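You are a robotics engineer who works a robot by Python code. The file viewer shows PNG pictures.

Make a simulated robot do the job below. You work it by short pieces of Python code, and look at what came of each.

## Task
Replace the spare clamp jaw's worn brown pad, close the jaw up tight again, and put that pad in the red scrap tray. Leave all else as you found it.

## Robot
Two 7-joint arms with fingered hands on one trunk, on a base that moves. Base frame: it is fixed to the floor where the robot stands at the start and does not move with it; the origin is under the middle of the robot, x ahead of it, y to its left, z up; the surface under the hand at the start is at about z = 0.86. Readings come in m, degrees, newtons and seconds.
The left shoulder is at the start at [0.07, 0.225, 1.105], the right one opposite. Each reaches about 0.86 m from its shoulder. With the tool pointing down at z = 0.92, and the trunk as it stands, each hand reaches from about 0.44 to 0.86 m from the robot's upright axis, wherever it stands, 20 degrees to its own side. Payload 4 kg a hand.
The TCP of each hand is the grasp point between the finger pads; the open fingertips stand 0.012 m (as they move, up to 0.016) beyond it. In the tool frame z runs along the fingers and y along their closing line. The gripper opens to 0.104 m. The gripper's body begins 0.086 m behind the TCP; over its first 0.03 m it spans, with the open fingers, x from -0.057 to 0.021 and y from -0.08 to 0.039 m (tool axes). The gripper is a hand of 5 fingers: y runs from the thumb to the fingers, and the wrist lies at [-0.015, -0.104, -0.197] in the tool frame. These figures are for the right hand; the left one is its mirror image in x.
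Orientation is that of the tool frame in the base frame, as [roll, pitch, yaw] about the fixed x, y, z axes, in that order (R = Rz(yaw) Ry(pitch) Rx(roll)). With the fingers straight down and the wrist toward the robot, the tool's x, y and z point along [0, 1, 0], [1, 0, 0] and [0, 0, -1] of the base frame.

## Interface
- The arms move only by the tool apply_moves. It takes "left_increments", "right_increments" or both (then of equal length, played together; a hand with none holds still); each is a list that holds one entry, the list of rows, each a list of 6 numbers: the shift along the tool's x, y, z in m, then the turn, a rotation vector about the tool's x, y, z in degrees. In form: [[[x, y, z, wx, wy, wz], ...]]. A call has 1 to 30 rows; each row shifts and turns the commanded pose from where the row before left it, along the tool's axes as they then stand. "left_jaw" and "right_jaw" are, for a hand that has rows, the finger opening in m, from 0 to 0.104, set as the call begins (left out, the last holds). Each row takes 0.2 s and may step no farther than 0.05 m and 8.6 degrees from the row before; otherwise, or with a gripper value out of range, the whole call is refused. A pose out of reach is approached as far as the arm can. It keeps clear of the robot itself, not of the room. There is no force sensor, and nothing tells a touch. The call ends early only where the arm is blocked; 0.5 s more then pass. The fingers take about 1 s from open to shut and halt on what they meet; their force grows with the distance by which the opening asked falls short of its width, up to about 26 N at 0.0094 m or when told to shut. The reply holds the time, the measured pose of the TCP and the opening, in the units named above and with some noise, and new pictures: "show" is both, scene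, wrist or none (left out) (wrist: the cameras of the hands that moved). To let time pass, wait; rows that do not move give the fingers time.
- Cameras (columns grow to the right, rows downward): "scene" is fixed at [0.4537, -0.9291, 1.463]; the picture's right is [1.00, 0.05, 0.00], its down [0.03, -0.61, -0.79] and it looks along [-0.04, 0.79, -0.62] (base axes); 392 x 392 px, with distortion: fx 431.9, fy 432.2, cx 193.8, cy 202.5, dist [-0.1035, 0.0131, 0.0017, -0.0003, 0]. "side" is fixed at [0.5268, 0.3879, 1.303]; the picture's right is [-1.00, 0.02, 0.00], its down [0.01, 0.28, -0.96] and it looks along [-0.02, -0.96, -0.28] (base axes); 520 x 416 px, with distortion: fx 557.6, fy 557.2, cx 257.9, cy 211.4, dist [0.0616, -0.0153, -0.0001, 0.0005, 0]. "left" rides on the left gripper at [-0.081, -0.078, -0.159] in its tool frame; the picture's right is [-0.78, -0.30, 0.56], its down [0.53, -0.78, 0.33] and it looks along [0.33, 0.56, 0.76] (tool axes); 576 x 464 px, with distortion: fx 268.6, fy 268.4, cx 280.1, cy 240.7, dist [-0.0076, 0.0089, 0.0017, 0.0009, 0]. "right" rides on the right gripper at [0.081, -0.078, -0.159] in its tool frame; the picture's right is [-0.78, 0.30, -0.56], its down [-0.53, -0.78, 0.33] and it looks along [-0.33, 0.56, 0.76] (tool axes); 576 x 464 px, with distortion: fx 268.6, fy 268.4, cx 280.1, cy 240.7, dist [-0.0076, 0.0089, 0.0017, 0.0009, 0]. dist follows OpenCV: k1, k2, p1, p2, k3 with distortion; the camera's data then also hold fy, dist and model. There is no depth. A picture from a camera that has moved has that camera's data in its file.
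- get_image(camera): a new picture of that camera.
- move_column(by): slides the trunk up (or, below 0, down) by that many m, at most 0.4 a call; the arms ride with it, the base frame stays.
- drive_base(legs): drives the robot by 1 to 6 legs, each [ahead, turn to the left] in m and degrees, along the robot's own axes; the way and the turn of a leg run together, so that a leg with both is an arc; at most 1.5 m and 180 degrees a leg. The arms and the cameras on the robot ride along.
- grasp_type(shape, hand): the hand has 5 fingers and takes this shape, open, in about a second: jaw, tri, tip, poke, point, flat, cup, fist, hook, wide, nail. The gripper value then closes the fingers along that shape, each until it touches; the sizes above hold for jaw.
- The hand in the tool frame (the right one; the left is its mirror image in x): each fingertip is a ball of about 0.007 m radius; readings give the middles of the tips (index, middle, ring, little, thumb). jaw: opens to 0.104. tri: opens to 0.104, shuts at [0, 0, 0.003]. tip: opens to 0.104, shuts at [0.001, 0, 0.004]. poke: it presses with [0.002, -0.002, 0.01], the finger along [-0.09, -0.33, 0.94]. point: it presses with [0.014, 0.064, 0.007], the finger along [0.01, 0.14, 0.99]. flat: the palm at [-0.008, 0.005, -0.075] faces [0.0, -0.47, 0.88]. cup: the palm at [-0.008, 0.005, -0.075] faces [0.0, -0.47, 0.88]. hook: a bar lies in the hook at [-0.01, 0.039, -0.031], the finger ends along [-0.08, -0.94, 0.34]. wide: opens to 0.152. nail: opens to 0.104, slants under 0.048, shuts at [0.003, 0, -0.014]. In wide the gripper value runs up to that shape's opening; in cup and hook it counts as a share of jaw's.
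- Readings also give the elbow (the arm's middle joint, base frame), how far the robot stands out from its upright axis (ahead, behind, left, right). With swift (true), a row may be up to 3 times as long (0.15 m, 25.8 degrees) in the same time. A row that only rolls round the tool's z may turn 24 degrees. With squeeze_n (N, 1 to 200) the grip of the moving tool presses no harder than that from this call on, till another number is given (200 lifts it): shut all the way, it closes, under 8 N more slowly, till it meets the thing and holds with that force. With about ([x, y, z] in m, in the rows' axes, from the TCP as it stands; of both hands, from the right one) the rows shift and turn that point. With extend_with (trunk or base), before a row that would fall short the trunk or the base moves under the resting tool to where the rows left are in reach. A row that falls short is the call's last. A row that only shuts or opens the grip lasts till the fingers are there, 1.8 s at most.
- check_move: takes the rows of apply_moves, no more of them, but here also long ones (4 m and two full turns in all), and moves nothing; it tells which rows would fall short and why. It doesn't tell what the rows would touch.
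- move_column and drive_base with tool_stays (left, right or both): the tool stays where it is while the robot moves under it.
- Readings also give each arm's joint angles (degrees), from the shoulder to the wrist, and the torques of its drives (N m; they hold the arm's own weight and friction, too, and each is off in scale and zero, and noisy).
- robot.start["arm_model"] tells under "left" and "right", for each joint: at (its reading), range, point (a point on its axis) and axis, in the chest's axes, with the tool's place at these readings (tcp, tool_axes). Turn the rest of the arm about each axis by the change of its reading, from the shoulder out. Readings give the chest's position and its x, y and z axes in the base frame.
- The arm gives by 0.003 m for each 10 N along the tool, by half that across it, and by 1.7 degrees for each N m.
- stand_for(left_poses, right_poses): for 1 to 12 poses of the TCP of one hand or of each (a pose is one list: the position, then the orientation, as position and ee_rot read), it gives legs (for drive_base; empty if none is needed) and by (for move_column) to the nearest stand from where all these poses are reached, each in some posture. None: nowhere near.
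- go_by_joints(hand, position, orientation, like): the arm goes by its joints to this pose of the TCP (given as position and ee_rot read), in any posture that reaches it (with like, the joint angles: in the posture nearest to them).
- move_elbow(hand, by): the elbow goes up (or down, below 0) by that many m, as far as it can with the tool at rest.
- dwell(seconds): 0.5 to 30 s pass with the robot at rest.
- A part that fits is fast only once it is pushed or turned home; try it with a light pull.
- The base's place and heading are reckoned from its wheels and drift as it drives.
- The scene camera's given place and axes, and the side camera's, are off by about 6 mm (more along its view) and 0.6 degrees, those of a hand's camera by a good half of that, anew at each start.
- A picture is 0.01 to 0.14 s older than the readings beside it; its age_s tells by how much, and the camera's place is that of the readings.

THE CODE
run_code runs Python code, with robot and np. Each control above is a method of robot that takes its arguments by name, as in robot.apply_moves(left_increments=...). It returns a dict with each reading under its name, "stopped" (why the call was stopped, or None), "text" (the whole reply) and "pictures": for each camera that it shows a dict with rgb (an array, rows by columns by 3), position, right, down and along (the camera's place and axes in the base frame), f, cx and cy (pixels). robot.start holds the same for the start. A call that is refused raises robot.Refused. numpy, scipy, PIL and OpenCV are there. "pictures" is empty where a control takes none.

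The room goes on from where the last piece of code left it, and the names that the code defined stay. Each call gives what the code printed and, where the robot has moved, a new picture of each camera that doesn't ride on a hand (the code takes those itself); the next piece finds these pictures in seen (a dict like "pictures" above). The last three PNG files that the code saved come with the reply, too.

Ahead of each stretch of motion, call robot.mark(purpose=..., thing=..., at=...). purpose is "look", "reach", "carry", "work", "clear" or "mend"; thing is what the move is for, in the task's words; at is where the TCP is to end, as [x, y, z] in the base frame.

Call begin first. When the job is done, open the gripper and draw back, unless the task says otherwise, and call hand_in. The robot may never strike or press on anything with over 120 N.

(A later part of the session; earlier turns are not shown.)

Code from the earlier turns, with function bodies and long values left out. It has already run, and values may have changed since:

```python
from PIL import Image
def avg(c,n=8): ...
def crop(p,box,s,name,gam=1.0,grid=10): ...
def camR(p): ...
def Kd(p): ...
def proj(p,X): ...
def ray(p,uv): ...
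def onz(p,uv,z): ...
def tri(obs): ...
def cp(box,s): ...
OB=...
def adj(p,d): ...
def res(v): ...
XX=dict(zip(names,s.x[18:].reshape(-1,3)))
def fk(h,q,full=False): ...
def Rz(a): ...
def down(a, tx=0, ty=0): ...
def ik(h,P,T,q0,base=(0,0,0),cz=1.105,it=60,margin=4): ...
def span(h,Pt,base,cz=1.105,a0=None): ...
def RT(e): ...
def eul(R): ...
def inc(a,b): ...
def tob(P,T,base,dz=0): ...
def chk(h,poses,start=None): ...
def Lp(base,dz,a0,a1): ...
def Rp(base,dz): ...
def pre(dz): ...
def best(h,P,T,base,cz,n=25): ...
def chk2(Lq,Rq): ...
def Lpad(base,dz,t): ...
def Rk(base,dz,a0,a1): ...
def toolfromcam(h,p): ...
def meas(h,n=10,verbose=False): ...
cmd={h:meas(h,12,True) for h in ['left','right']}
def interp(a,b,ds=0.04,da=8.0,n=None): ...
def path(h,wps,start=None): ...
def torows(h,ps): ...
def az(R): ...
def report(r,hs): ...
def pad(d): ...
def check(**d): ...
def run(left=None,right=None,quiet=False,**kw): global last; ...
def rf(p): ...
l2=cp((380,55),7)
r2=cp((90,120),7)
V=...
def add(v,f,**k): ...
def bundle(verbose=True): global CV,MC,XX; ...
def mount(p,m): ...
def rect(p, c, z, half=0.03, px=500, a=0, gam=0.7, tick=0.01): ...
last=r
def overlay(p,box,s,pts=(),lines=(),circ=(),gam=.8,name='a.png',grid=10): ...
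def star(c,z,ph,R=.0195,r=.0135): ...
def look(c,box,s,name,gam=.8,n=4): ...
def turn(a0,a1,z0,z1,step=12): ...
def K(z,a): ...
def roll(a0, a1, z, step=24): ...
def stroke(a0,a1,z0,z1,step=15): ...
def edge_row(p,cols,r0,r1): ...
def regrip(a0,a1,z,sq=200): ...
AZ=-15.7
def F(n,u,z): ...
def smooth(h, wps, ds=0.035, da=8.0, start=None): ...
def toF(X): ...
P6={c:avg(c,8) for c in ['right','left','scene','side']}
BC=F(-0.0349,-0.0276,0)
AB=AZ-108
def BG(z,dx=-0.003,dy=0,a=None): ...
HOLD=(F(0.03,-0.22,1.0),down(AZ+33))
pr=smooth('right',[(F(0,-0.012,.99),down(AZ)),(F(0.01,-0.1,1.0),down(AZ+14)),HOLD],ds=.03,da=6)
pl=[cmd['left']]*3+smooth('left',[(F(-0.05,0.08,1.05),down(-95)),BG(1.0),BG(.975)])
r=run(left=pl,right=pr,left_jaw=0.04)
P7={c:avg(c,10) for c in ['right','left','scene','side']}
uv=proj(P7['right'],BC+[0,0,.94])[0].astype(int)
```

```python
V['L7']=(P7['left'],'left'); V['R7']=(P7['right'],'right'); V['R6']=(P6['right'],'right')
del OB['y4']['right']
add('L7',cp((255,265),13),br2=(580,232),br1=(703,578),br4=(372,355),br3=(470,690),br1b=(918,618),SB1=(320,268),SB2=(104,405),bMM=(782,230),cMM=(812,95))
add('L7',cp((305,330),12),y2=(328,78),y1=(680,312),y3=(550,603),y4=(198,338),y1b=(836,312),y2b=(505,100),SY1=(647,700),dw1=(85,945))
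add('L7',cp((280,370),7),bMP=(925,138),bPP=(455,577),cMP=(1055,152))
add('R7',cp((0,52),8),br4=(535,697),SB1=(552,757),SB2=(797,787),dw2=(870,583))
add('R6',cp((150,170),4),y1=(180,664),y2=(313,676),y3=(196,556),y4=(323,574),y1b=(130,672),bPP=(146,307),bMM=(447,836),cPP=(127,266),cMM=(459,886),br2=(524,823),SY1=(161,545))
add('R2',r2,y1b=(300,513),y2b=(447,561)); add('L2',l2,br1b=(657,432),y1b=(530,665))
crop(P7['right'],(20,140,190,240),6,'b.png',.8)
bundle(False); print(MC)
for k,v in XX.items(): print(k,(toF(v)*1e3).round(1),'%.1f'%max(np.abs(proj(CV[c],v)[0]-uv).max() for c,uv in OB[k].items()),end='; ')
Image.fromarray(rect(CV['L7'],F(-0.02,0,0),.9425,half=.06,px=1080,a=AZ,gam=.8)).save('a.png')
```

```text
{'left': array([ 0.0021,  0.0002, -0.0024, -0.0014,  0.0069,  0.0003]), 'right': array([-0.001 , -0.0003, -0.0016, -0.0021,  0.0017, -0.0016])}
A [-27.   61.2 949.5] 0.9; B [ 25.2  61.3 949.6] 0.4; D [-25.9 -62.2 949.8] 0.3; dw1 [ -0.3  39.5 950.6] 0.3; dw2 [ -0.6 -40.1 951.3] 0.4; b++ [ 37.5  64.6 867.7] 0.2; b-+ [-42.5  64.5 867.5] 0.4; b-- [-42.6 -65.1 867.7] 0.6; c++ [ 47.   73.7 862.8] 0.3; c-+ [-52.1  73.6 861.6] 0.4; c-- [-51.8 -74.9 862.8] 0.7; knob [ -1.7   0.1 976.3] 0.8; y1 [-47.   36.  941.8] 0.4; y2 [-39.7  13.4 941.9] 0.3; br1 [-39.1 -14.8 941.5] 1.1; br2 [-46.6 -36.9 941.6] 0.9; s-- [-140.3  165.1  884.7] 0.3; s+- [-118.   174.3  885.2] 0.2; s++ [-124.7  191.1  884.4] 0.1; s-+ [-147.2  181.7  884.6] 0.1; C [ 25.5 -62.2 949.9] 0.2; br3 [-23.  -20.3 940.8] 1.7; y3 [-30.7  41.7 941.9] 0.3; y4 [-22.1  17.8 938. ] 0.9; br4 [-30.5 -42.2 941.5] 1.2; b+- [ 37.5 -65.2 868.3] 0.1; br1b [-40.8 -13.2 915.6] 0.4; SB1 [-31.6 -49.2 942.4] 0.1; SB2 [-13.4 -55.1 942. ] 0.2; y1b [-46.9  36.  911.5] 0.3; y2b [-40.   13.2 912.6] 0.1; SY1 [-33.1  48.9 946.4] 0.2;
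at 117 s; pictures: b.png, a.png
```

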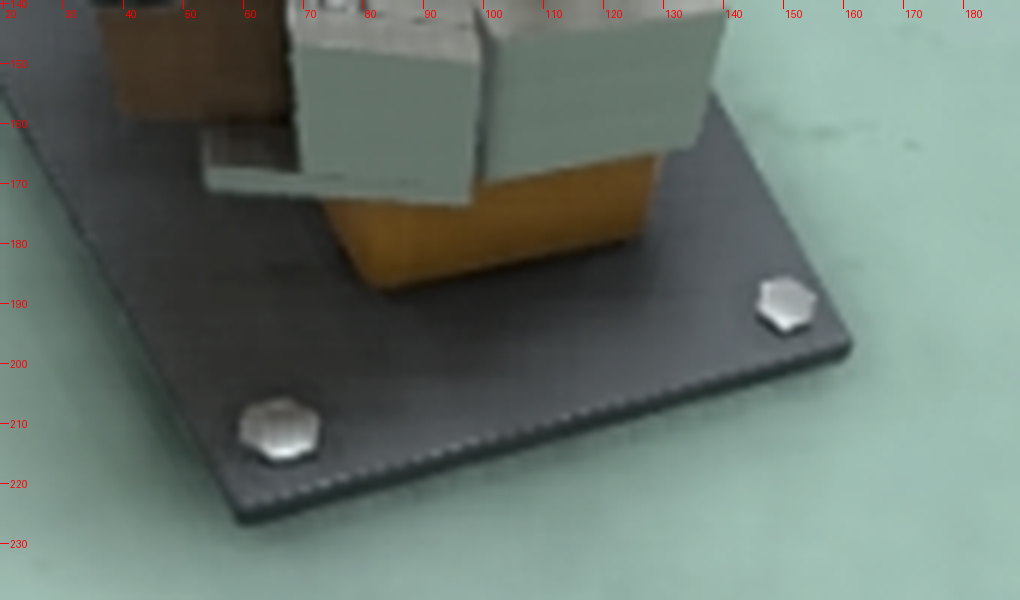

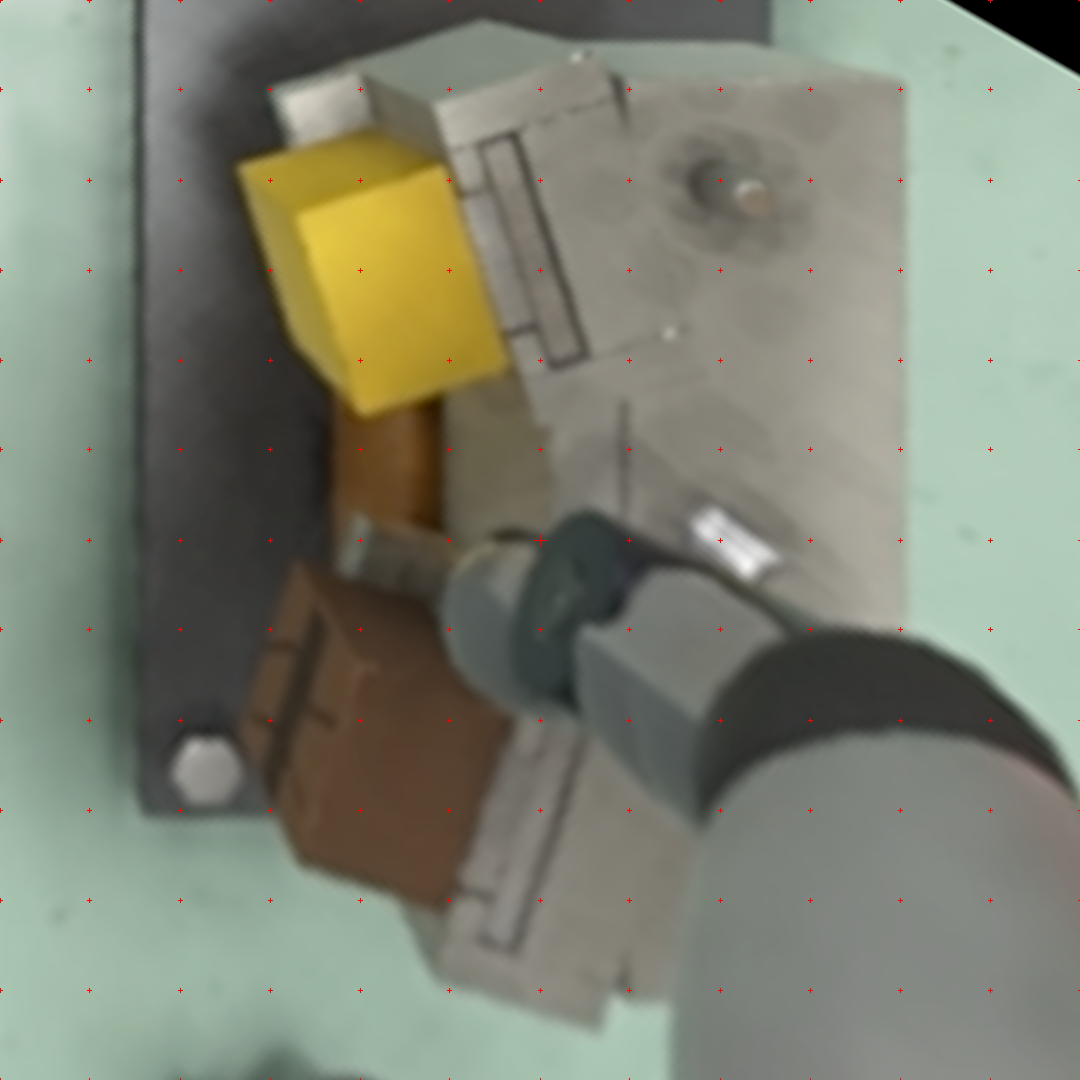

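```python
def tool_of(p,h):   # tool pose from a given (nominal-mount) camera
    return toolfromcam(h,p)
tp,tR=tool_of(P7['left'],'left'); print('cam-derived',tp,az(tR),'read',last['left_position'],'cmd',cmd['left'][0])
pc_=mount(P7['left'],MC['left'])
print('view shift',CV['L7']['position']-pc_['position'])
for nm,p in (('nominal',P7['left']),('mounted',pc_)):
    pts=np.array([onz(p,OB[k]['L7'],.942) for k in ['br1','br2','br4','br3']])
    print(nm,'pad centre in tool',(tR.T@(pts.mean(0)-tp)*1e3).round(1),'index px',proj(p,tp+tR@[0.0005,0.0267,0.004]),'thumb',proj(p,tp+tR@[0.0003,-0.028,0.003]))
overlay(pc_,(240,235,330,350),9,circ=[(tp+tR@np.array(f),.007) for f in np.array(last['left_fingertips'])[[0,4]]],gam=.7)
```

```text
cam-derived [ 0.4583 -0.521   0.9751] -123.59281894257433 read [0.4605, -0.5222, 0.9743] cmd [ 0.4609 -0.5223  0.975 ]
view shift [ 0.0003  0.0003 -0.0002]
nominal pad centre in tool [ 9.8  3.7 33.1] index px [[275.7585 261.644 ]] thumb [[298.777  328.7347]]
mounted pad centre in tool [ 6.4  0.7 33.1] index px [[271.335  260.7473]] thumb [[293.6123 326.7765]]
at 117 s; pictures: a.png
```

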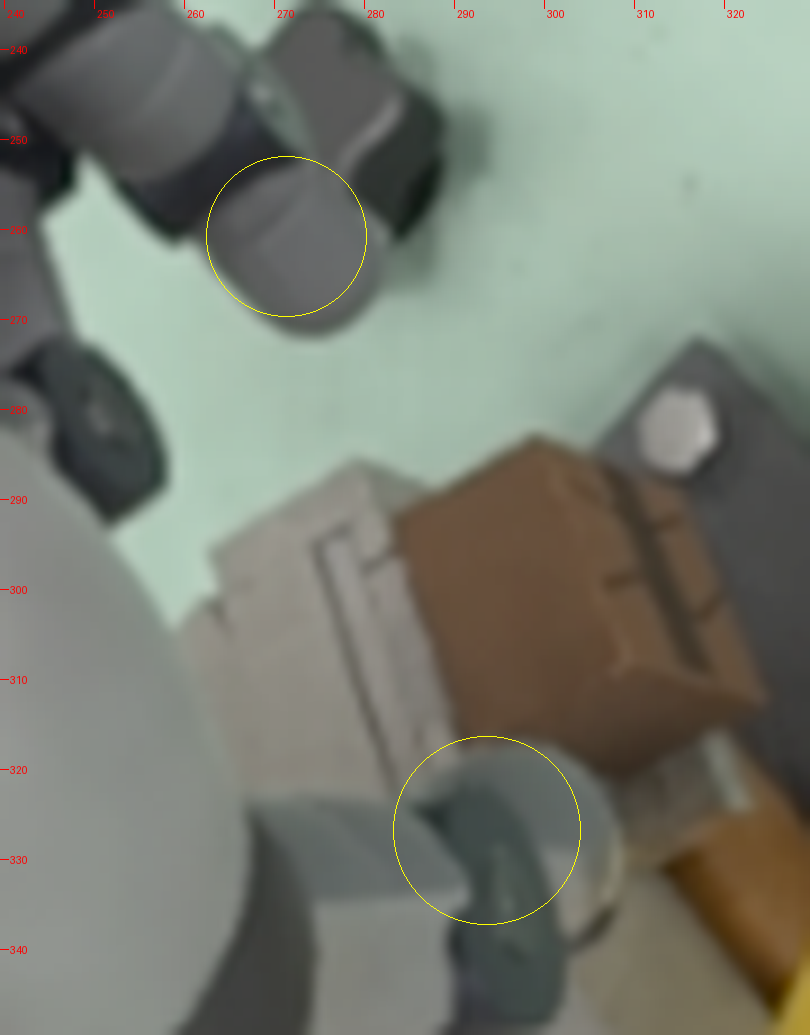

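```python
r=run(left=path('left',[BG(.9395,-0.0005,0.0003)+(.009,)]),left_jaw=0.036); print(r['left_fingertips'])
P8={c:avg(c,10) for c in ['right','left']}
tp,tR=tool_of(P8['left'],'left'); pc_=mount(P8['left'],MC['left'])
overlay(pc_,(230,235,335,345),10,circ=[(tp+tR@np.array(f),.007) for f in np.array(last['left_fingertips'])[[0,4]]],gam=.6)
crop(P8['right'],(0,80,130,200),8,'b.png',.6)
```

```text
left t 118.3 pos [ 0.4607 -0.5235  0.938 ] az -123.7 err mm [-2.2  0.4 -1.5] deg [ 0.1 -0.3  0. ] w 0.0362 
   q [66.8, 0.7, -65.6, 61.4, 88.4, -76.9, -56.3] tau [17.59, -2.04, 4.84, 2.5, 0.53, 0.53, -0.12] elbow [0.4043, -0.1649, 1.1035]
[[0.0001, 0.0238, 0.0047], [0.0083, -0.0043, -0.0467], [0.0247, -0.0076, -0.0555], [0.0359, -0.0083, -0.0618], [0.0003, -0.0262, 0.0028]]
at 118 s; pictures: scene, side, a.png, b.png
```

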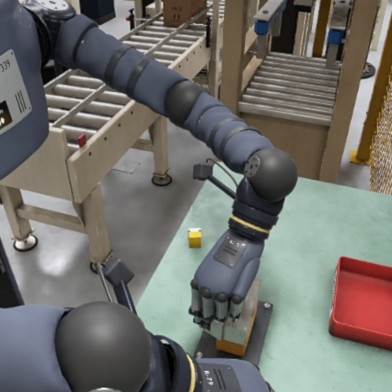

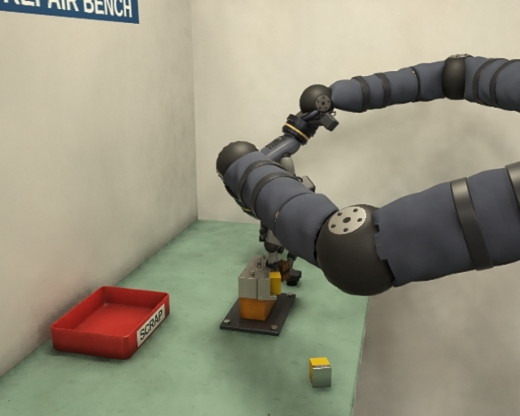

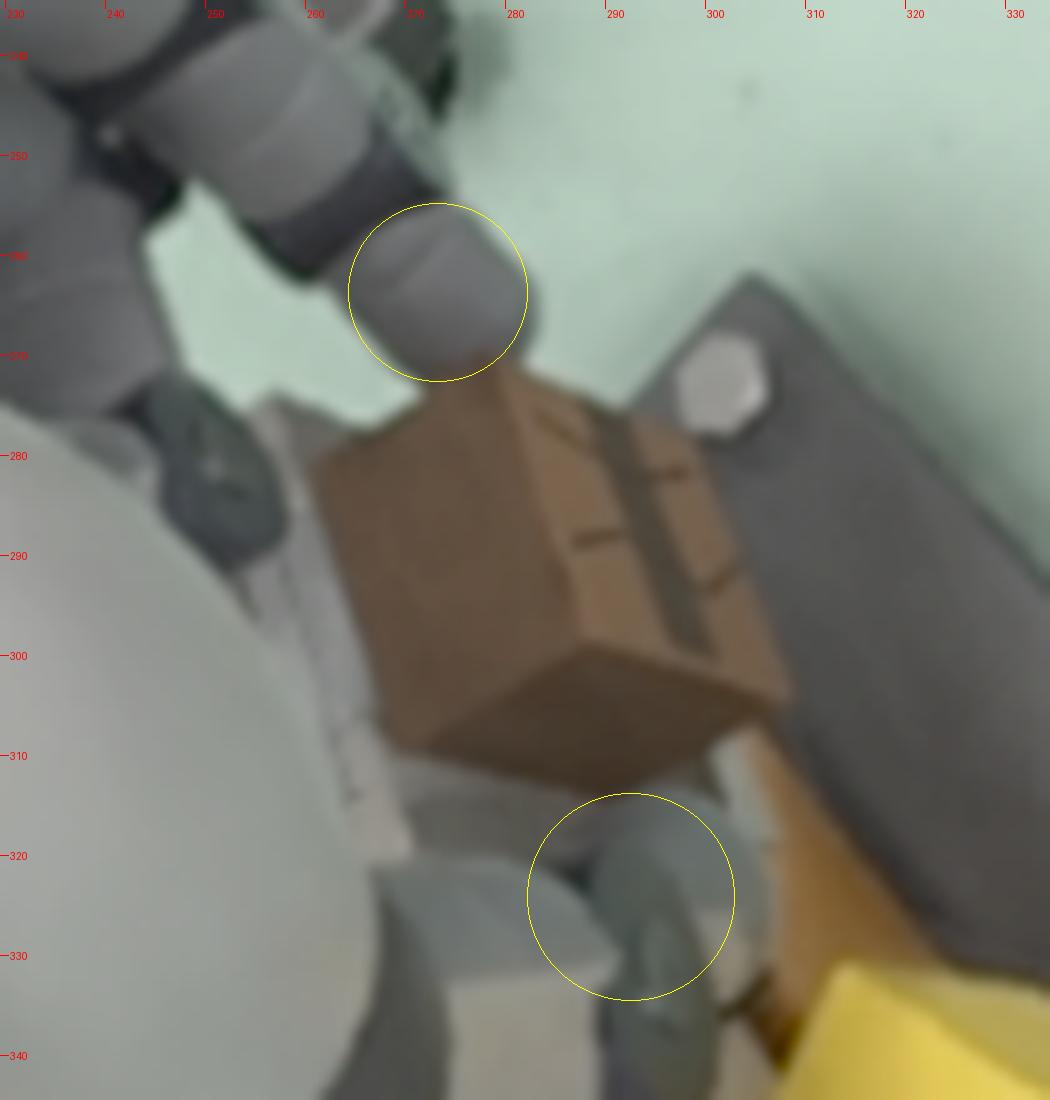

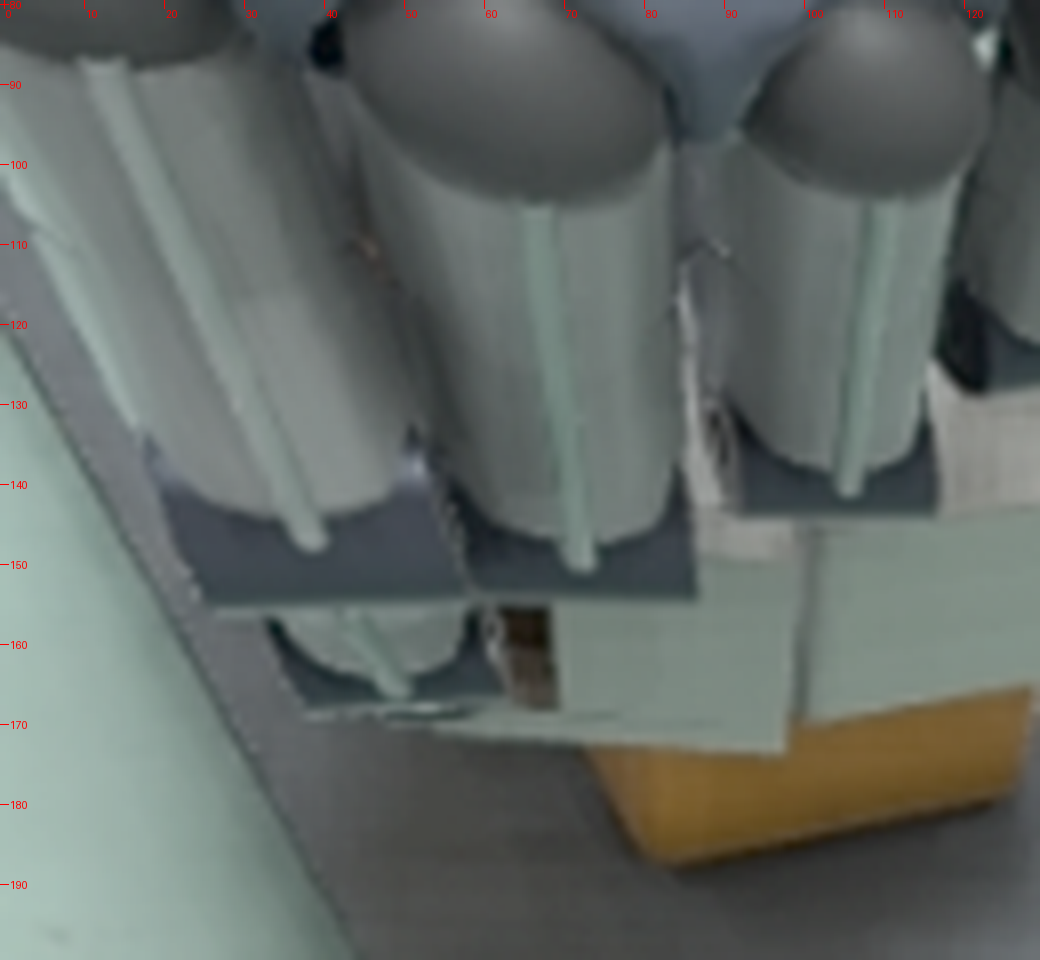

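```python
f=cp((230,235),10)
uvs=dict(br1=f(585,640),br4=f(312,465),br3=f(392,748),br2=f(497,350))
V['L8']=(P8['left'],'left')
add('L8',f,br1=(585,640),br4=(312,465),br3=(392,748),br1b=(797,697),bMM=(722,385),cMM=(755,270),y2=(843,958))
del OB['br3']['L2'], OB['br3']['R2']
bundle(False); print(MC)
for nm,p in (('nominal',P8['left']),('mounted',mount(P8['left'],MC['left']))):
    pts=np.array([onz(p,uvs[k],.9417) for k in uvs])
    print(nm,'pad corners in tool',((pts-tp)@tR*1e3).round(1).tolist(),(tR.T@(pts.mean(0)-tp)*1e3).round(1))
print(tp,cmd['left'][0],CV['L8']['position']-mount(P8['left'],MC['left'])['position'],CV['L7']['position']-mount(P7['left'],MC['left'])['position'])
print('true move',CV['L8']['position']-CV['L7']['position'])
```

```text
{'left': array([ 0.0019,  0.0005, -0.0026, -0.001 ,  0.0064,  0.0004]), 'right': array([-0.0011, -0.0002, -0.0017, -0.0022,  0.0017, -0.0013])}
nominal pad corners in tool [[-2.7, -8.4, -3.3], [14.1, 14.9, -3.4], [14.4, -8.0, -3.4], [-3.7, 14.7, -3.4]] [ 5.5  3.3 -3.4]
mounted pad corners in tool [[-5.6, -11.2, -3.3], [11.1, 12.0, -3.4], [11.5, -10.9, -3.4], [-6.7, 11.7, -3.3]] [ 2.6  0.4 -3.4]
[ 0.4609 -0.5226  0.9384] [ 0.4629 -0.5239  0.9395] [ 0.0003 -0.0001  0.0001] [ 0.      0.0003 -0.0002]
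true move [ 0.0028 -0.0022 -0.0365]
at 118 s; pictures: none, as the robot has not moved
```

```python
r=run(left=[BG(.9395,0.001,0.0008)],quiet=True)
r=run(left=[cmd['left']],left_jaw=0.0,squeeze_n=18); print(r['left_fingertips'])
P9={c:avg(c,10) for c in ['right','left']}
tp,tR=tool_of(P9['left'],'left'); print(tp)
crop(P9['left'],(230,235,335,345),10,'a.png',.6)
crop(P9['right'],(0,80,130,200),8,'b.png',.6)
pad_home=cmd['left']
```

```text
left t 120.5 pos [ 0.4651 -0.5245  0.9393] az -123.6 err mm [ 1.3  0.6 -0.2] deg [ 0.1 -0.2 -0.1] w 0.0209 
   q [66.9, 0.4, -65.5, 60.7, 88.4, -76.9, -56.6] tau [18.15, -2.51, 4.9, 2.38, 0.78, 0.06, -0.07] elbow [0.404, -0.1666, 1.0984]
[[-0.0016, 0.0166, 0.0046], [0.0082, -0.0037, -0.052], [0.0253, -0.0073, -0.0598], [0.0363, -0.007, -0.0659], [0.0001, -0.0157, 0.0012]]
[ 0.4635 -0.5241  0.9379]
at 120 s; pictures: scene, side, a.png, b.png
```

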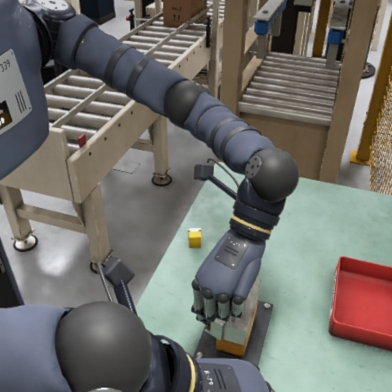

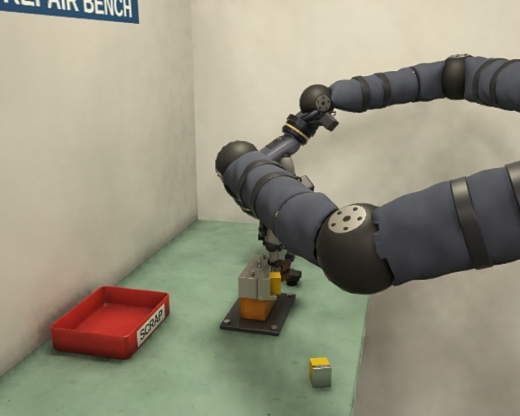

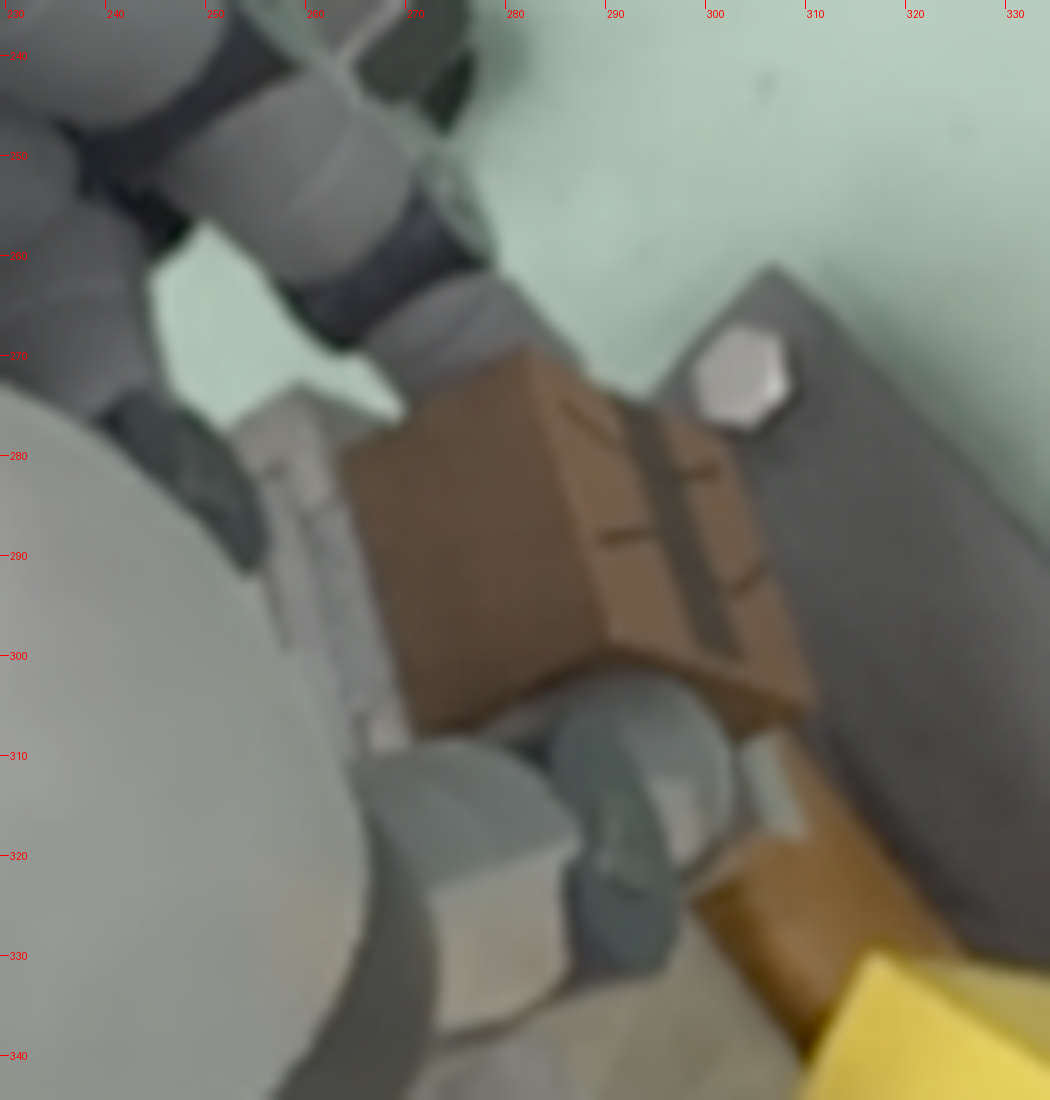

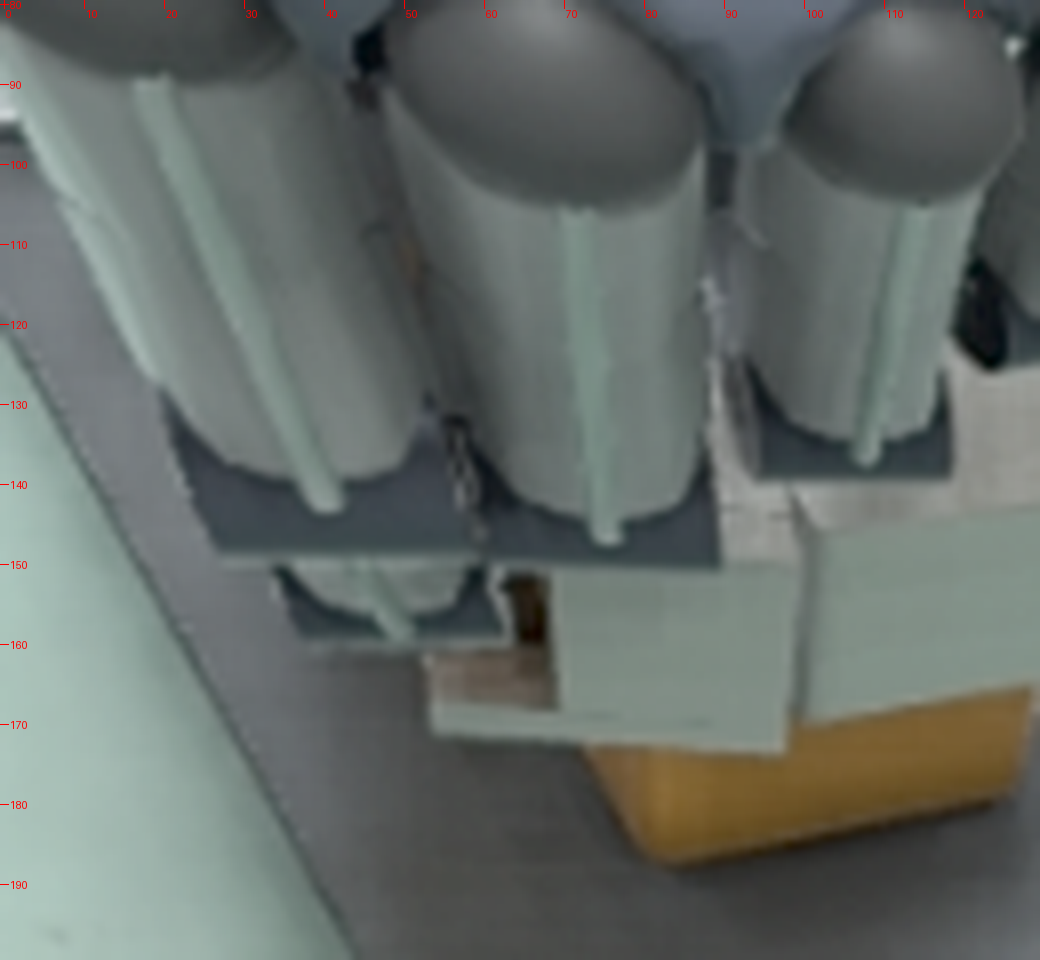

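```python
robot.mark(purpose='work',thing='slide the worn brown pad out of its slot',at=list(BG(.9665)[0]))
r=run(left=path('left',[BG(.9665,0.001,0.0008)+(.004,)])); print(r['left_fingertips'])
P10={c:avg(c,16) for c in ['right','left','side','scene']}
print(tool_of(P10['left'],'left')[0])
crop(P10['left'],(230,235,335,345),10,'a.png',.6)
crop(P10['right'],(0,80,130,200),8,'b.png',.6)
crop(P10['side'],(235,225,305,305),12,'c.png',.6)
```

```text
left t 122.3 pos [ 0.464  -0.5257  0.9651] az -123.6 err mm [ 0.2 -0.6 -1.4] deg [ 0.1 -0.2 -0.1] w 0.0193 
   q [69.0, 0.4, -64.3, 62.1, 89.0, -79.0, -54.4] tau [18.13, -3.01, 5.32, 3.22, 1.19, 0.15, 0.1] elbow [0.4114, -0.1664, 1.1137]
[[-0.003, 0.0167, 0.0041], [0.0085, -0.003, -0.059], [0.0247, -0.0041, -0.0659], [0.0367, -0.0056, -0.0703], [-0.0019, -0.0162, 0.003]]
[ 0.4634 -0.5267  0.9649]
at 122 s; pictures: scene, side, a.png, b.png, c.png
```

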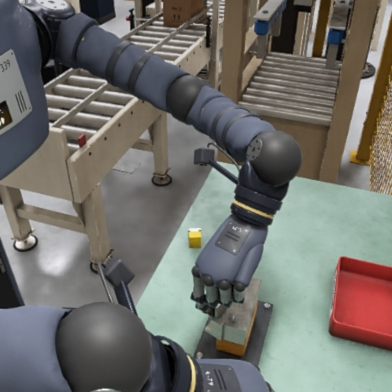

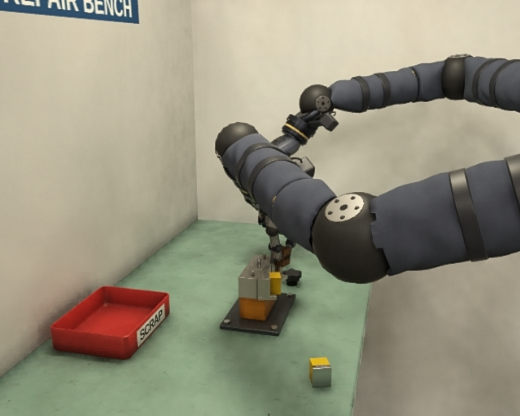

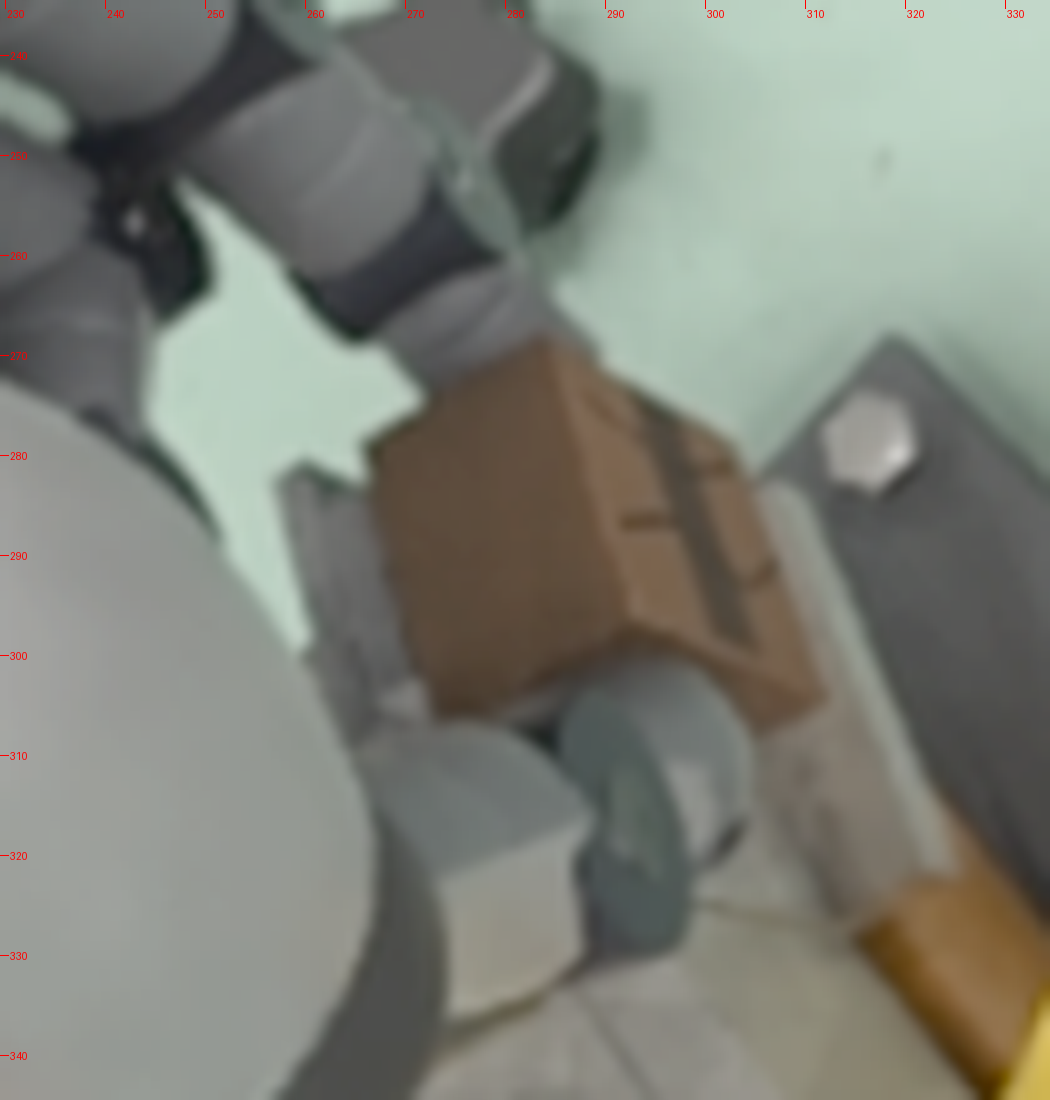

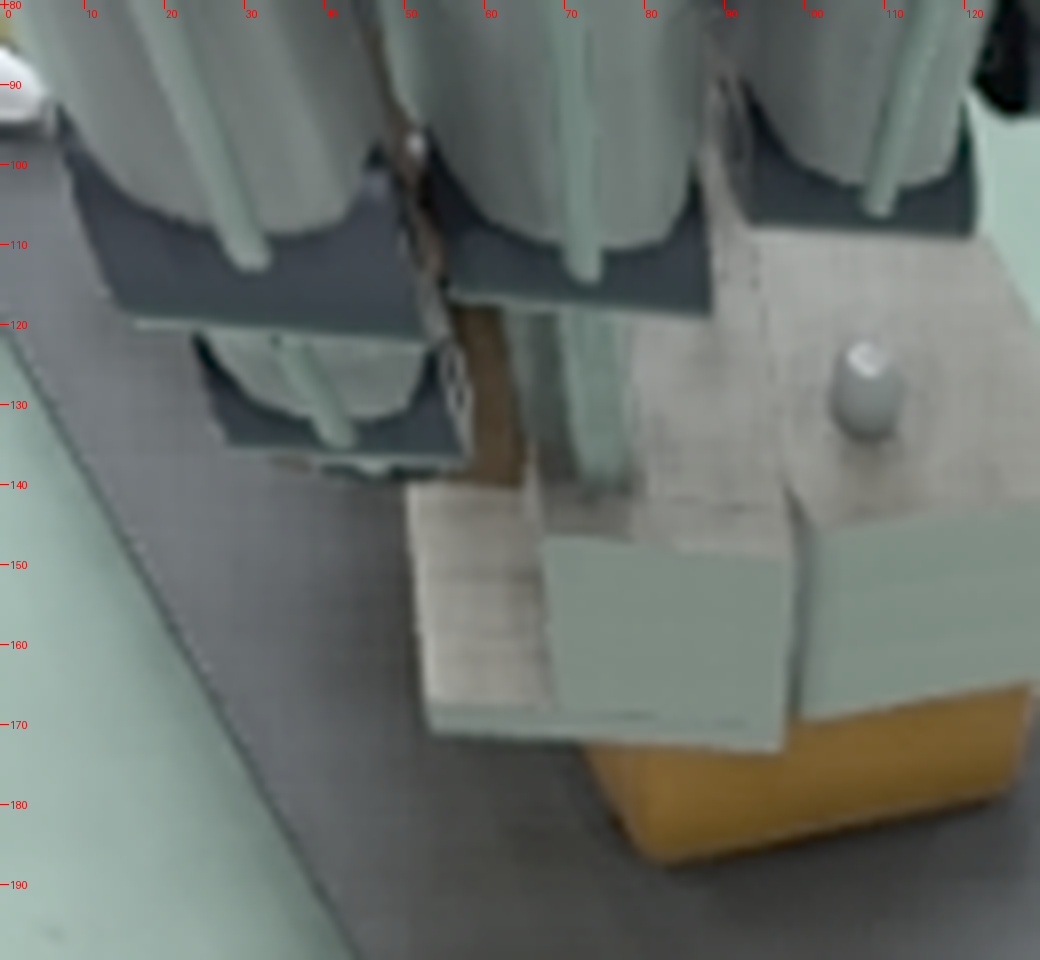

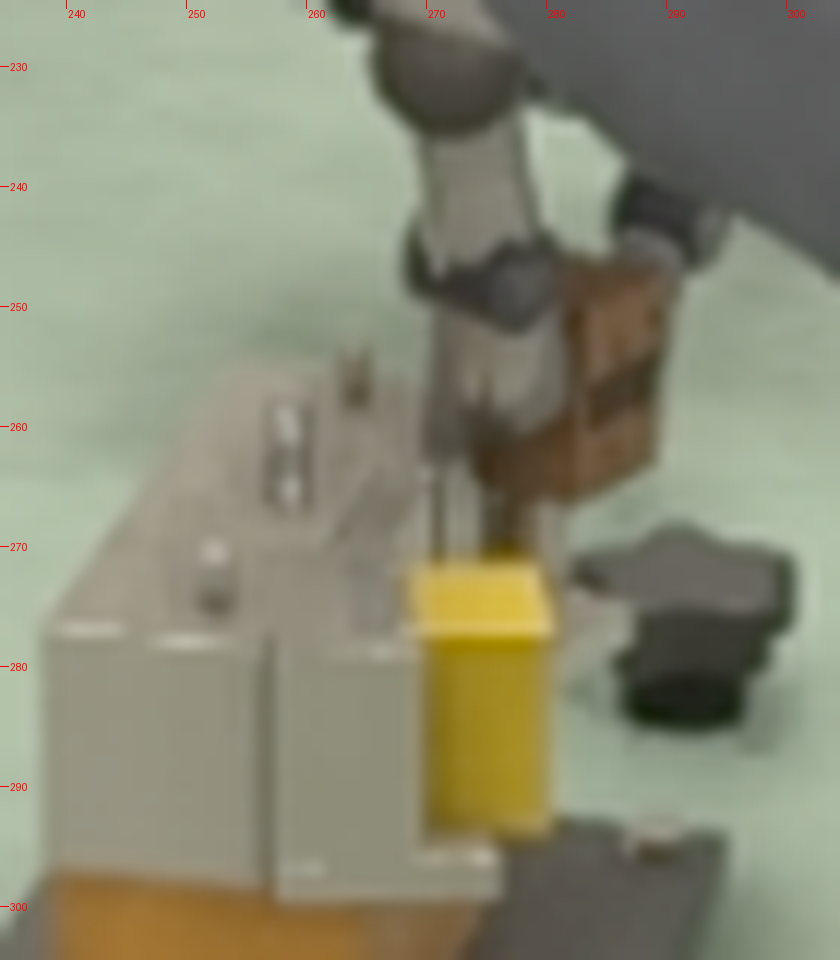

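```python
r=run(left=path('left',[BG(.978,0.001,0.0008)+(.004,)])); print(r['left_fingertips'])
P11={c:avg(c,16) for c in ['right','left','side','scene']}
print(tool_of(P11['left'],'left')[0])
crop(P11['left'],(230,235,335,345),10,'a.png',.6)
crop(P11['right'],(0,80,130,200),8,'b.png',.6)
TC=F(0.213,0.125,0)
Image.fromarray(np.vstack([np.hstack([rect(CV[c],TC,.888,half=.12,px=480,a=AZ,tick=.02,gam=.9) for c in cs]) for cs in (['scene','side'],['L2','R2'])])).save('c.png')
```

```text
left t 123.1 pos [ 0.4641 -0.5246  0.9778] az -123.7 err mm [ 0.3  0.5 -0.2] deg [ 0.  -0.2 -0. ] w 0.0192 
   q [69.9, 0.5, -63.7, 62.6, 89.4, -79.9, -53.6] tau [18.56, -1.51, 5.58, 2.28, 0.68, 0.43, -0.1] elbow [0.4126, -0.169, 1.1221]
[[-0.003, 0.0167, 0.0041], [0.0085, -0.003, -0.059], [0.0247, -0.0041, -0.0659], [0.0367, -0.0056, -0.0703], [-0.0019, -0.0162, 0.003]]
[ 0.4633 -0.5249  0.977 ]
at 123 s; pictures: scene, side, a.png, b.png, c.png
```

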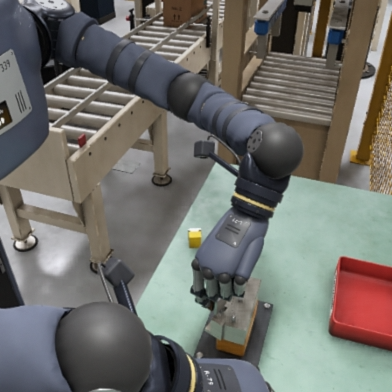

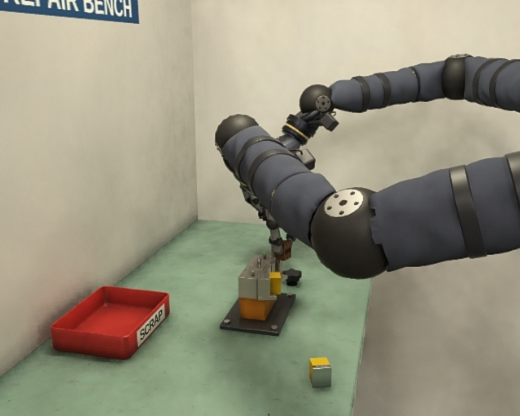

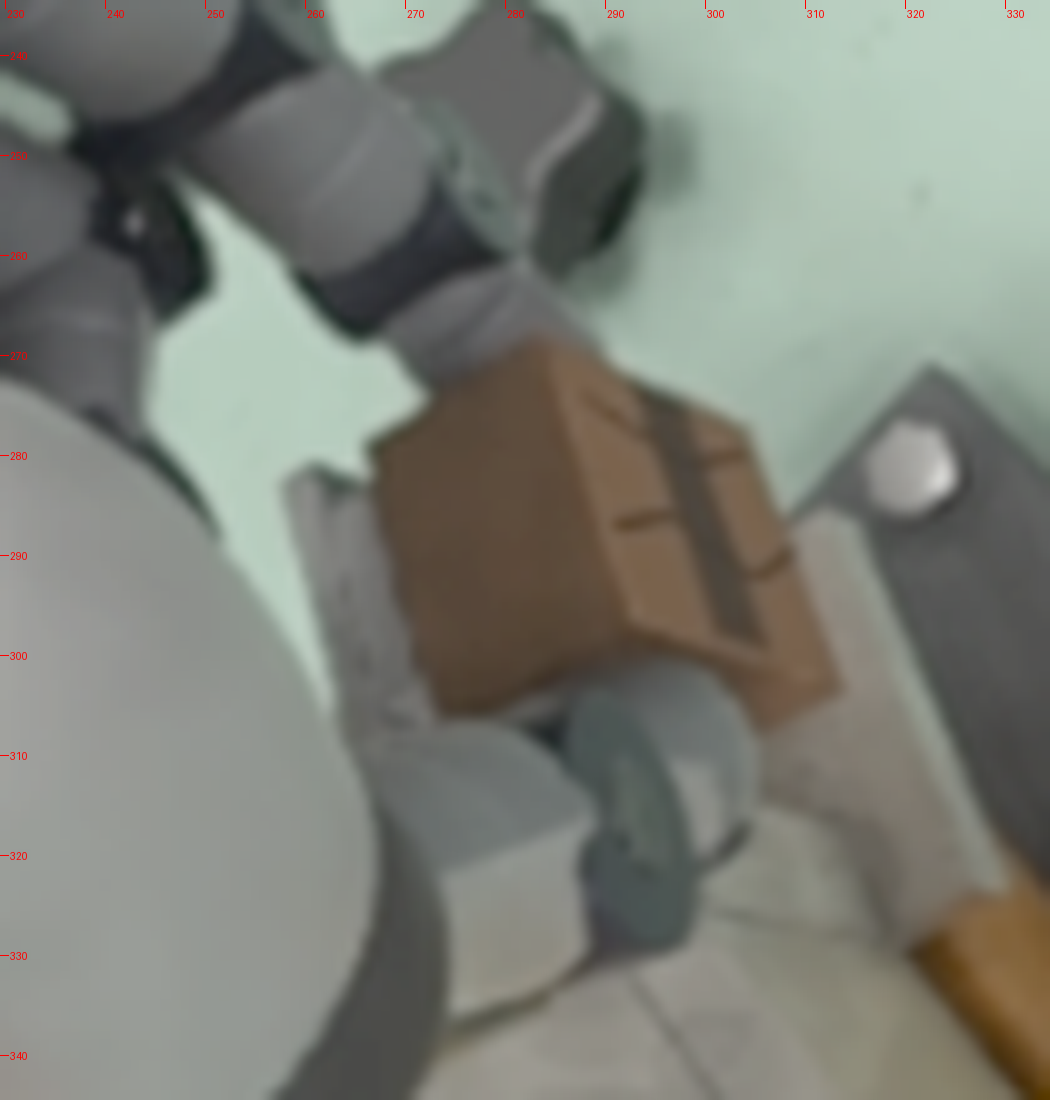

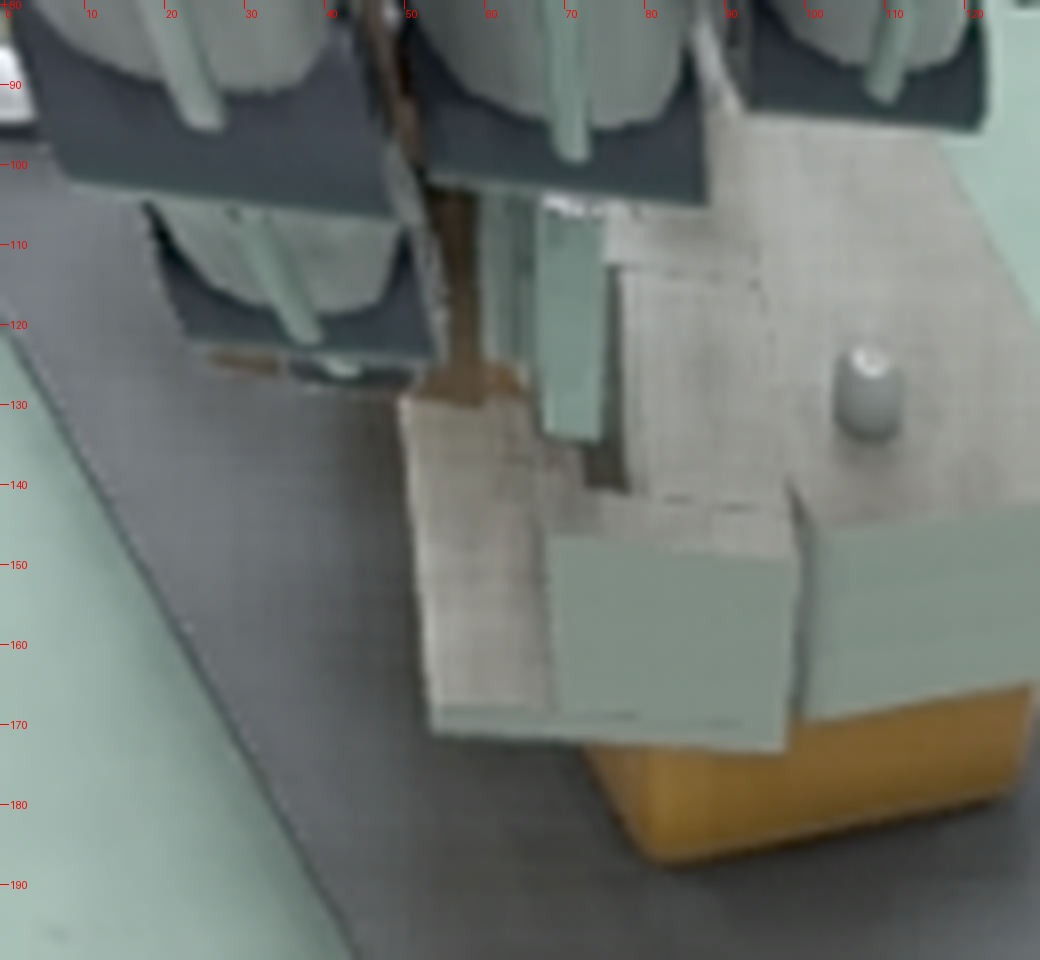

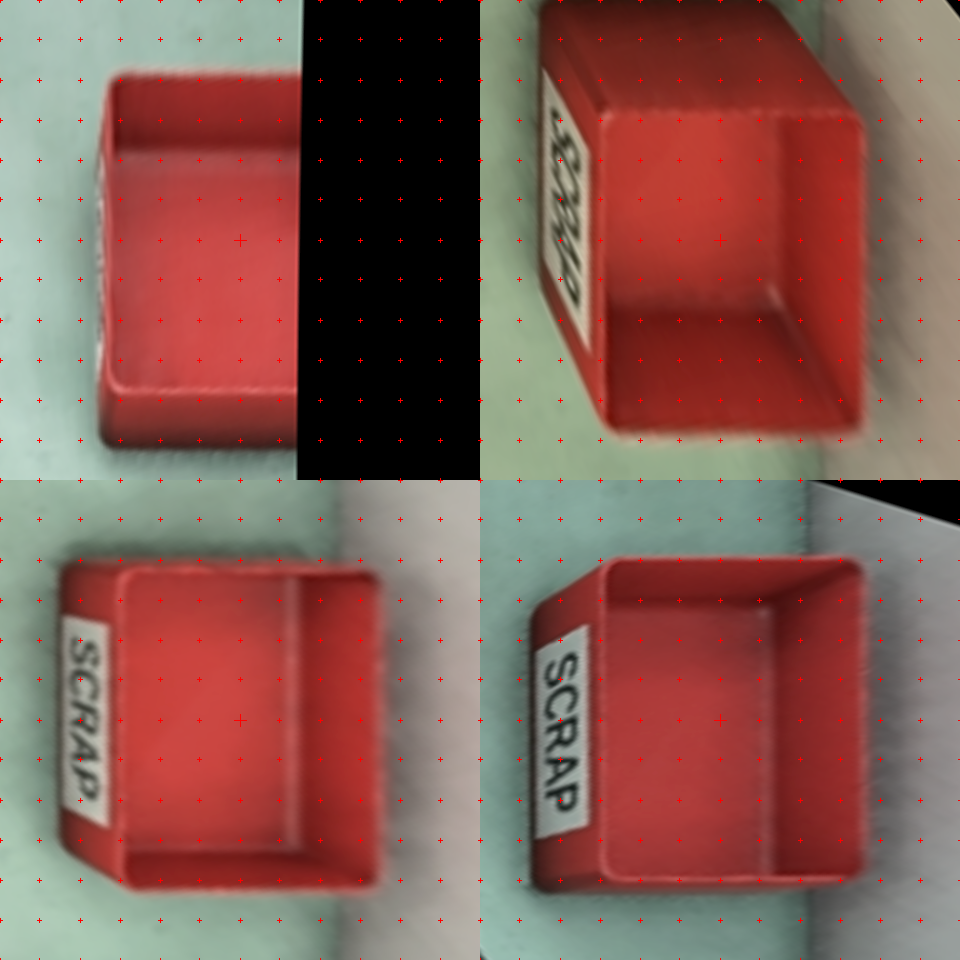

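```python
TP=F(0.195,0.13,0); AT=-70
robot.mark(purpose='carry',thing='the worn brown pad, to the red scrap tray',at=list(TP+[0,0,.887]))
ps=smooth('left',[(F(-0.02,-0.01,1.005),down(AB+6)),(F(0.12,0.09,1.0),down(-85)),(TP+[0,0,.945],down(AT)),(TP+[0,0,.897],down(AT))])+interp((TP+[0,0,.897],down(AT)),(TP+[0,0,.887],down(AT)),.005)
if check(left=ps):
    r=run(left=ps); print(r['left_fingertips'])
    P12={c:avg(c,16) for c in ['right','left']}
    crop(P12['left'],(130,150,430,420),3,'a.png',.8); crop(P12['right'],(20,90,130,200),10,'b.png',.8,5)
```

```text
check: left hand would fall short: row 9, 10, 11, 13 (row 9: the arm is stretched; short by 0.009 m and 1.0 degrees; no clear posture reaches the last pose from here; it does with the base 0.1 m ahead and 0.0 to the left; it does with the tool turned by [-13.0, -27.0, 0.0] degrees about the base axes; with extend_with the robot looks for a place from which the rows are in reach)
at 123 s; pictures: scene, side
```

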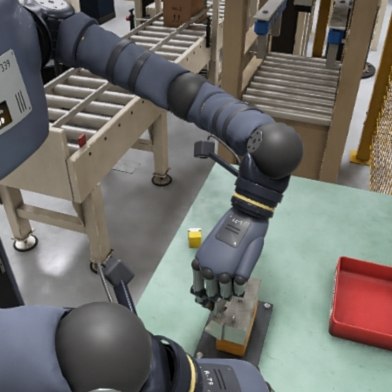

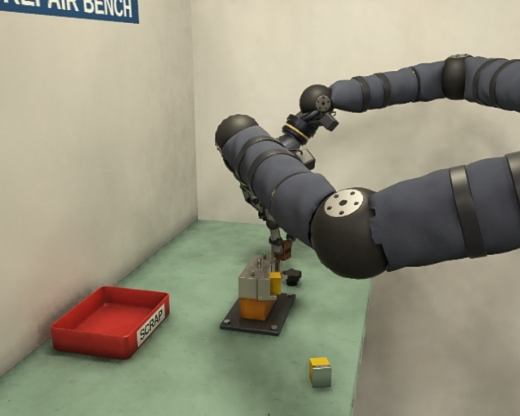

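```python
TP=F(0.192,0.145,0); AT=-38
robot.mark(purpose='carry',thing='the worn brown pad, to the red scrap tray',at=list(TP+[0,0,.887]))
ps=smooth('left',[(F(-0.025,-0.015,1.005),down(AB+10)),(F(0.11,0.10,1.0),down(-65)),(TP+[0,0,.945],down(AT)),(TP+[0,0,.897],down(AT))])+interp((TP+[0,0,.897],down(AT)),(TP+[0,0,.887],down(AT)),.005)
if check(left=ps):
    r=run(left=ps); print(r['left_fingertips'])
    P12={c:avg(c,16) for c in ['right','left']}
    crop(P12['left'],(130,150,430,420),3,'a.png',.8); crop(P12['right'],(20,90,130,200),10,'b.png',.8,5)
```

```text
check: every row is in reach
left t 126.7 pos [ 0.7287 -0.42    0.8852] az -38.1 err mm [ 0.1 -0.8 -1.8] deg [-0.   0.1  0.1] w 0.0203 
   q [69.2, 3.2, -63.4, 33.3, 54.8, -48.7, 4.8] tau [20.78, -1.28, 2.83, 2.47, -0.06, 0.9, -0.01] elbow [0.4131, -0.1501, 1.1187]
[[-0.0002, 0.0162, 0.0036], [0.0085, -0.003, -0.059], [0.0247, -0.0041, -0.0659], [0.0367, -0.0056, -0.0703], [-0.0014, -0.017, 0.0018]]
at 127 s; pictures: scene, side, a.png, b.png
```

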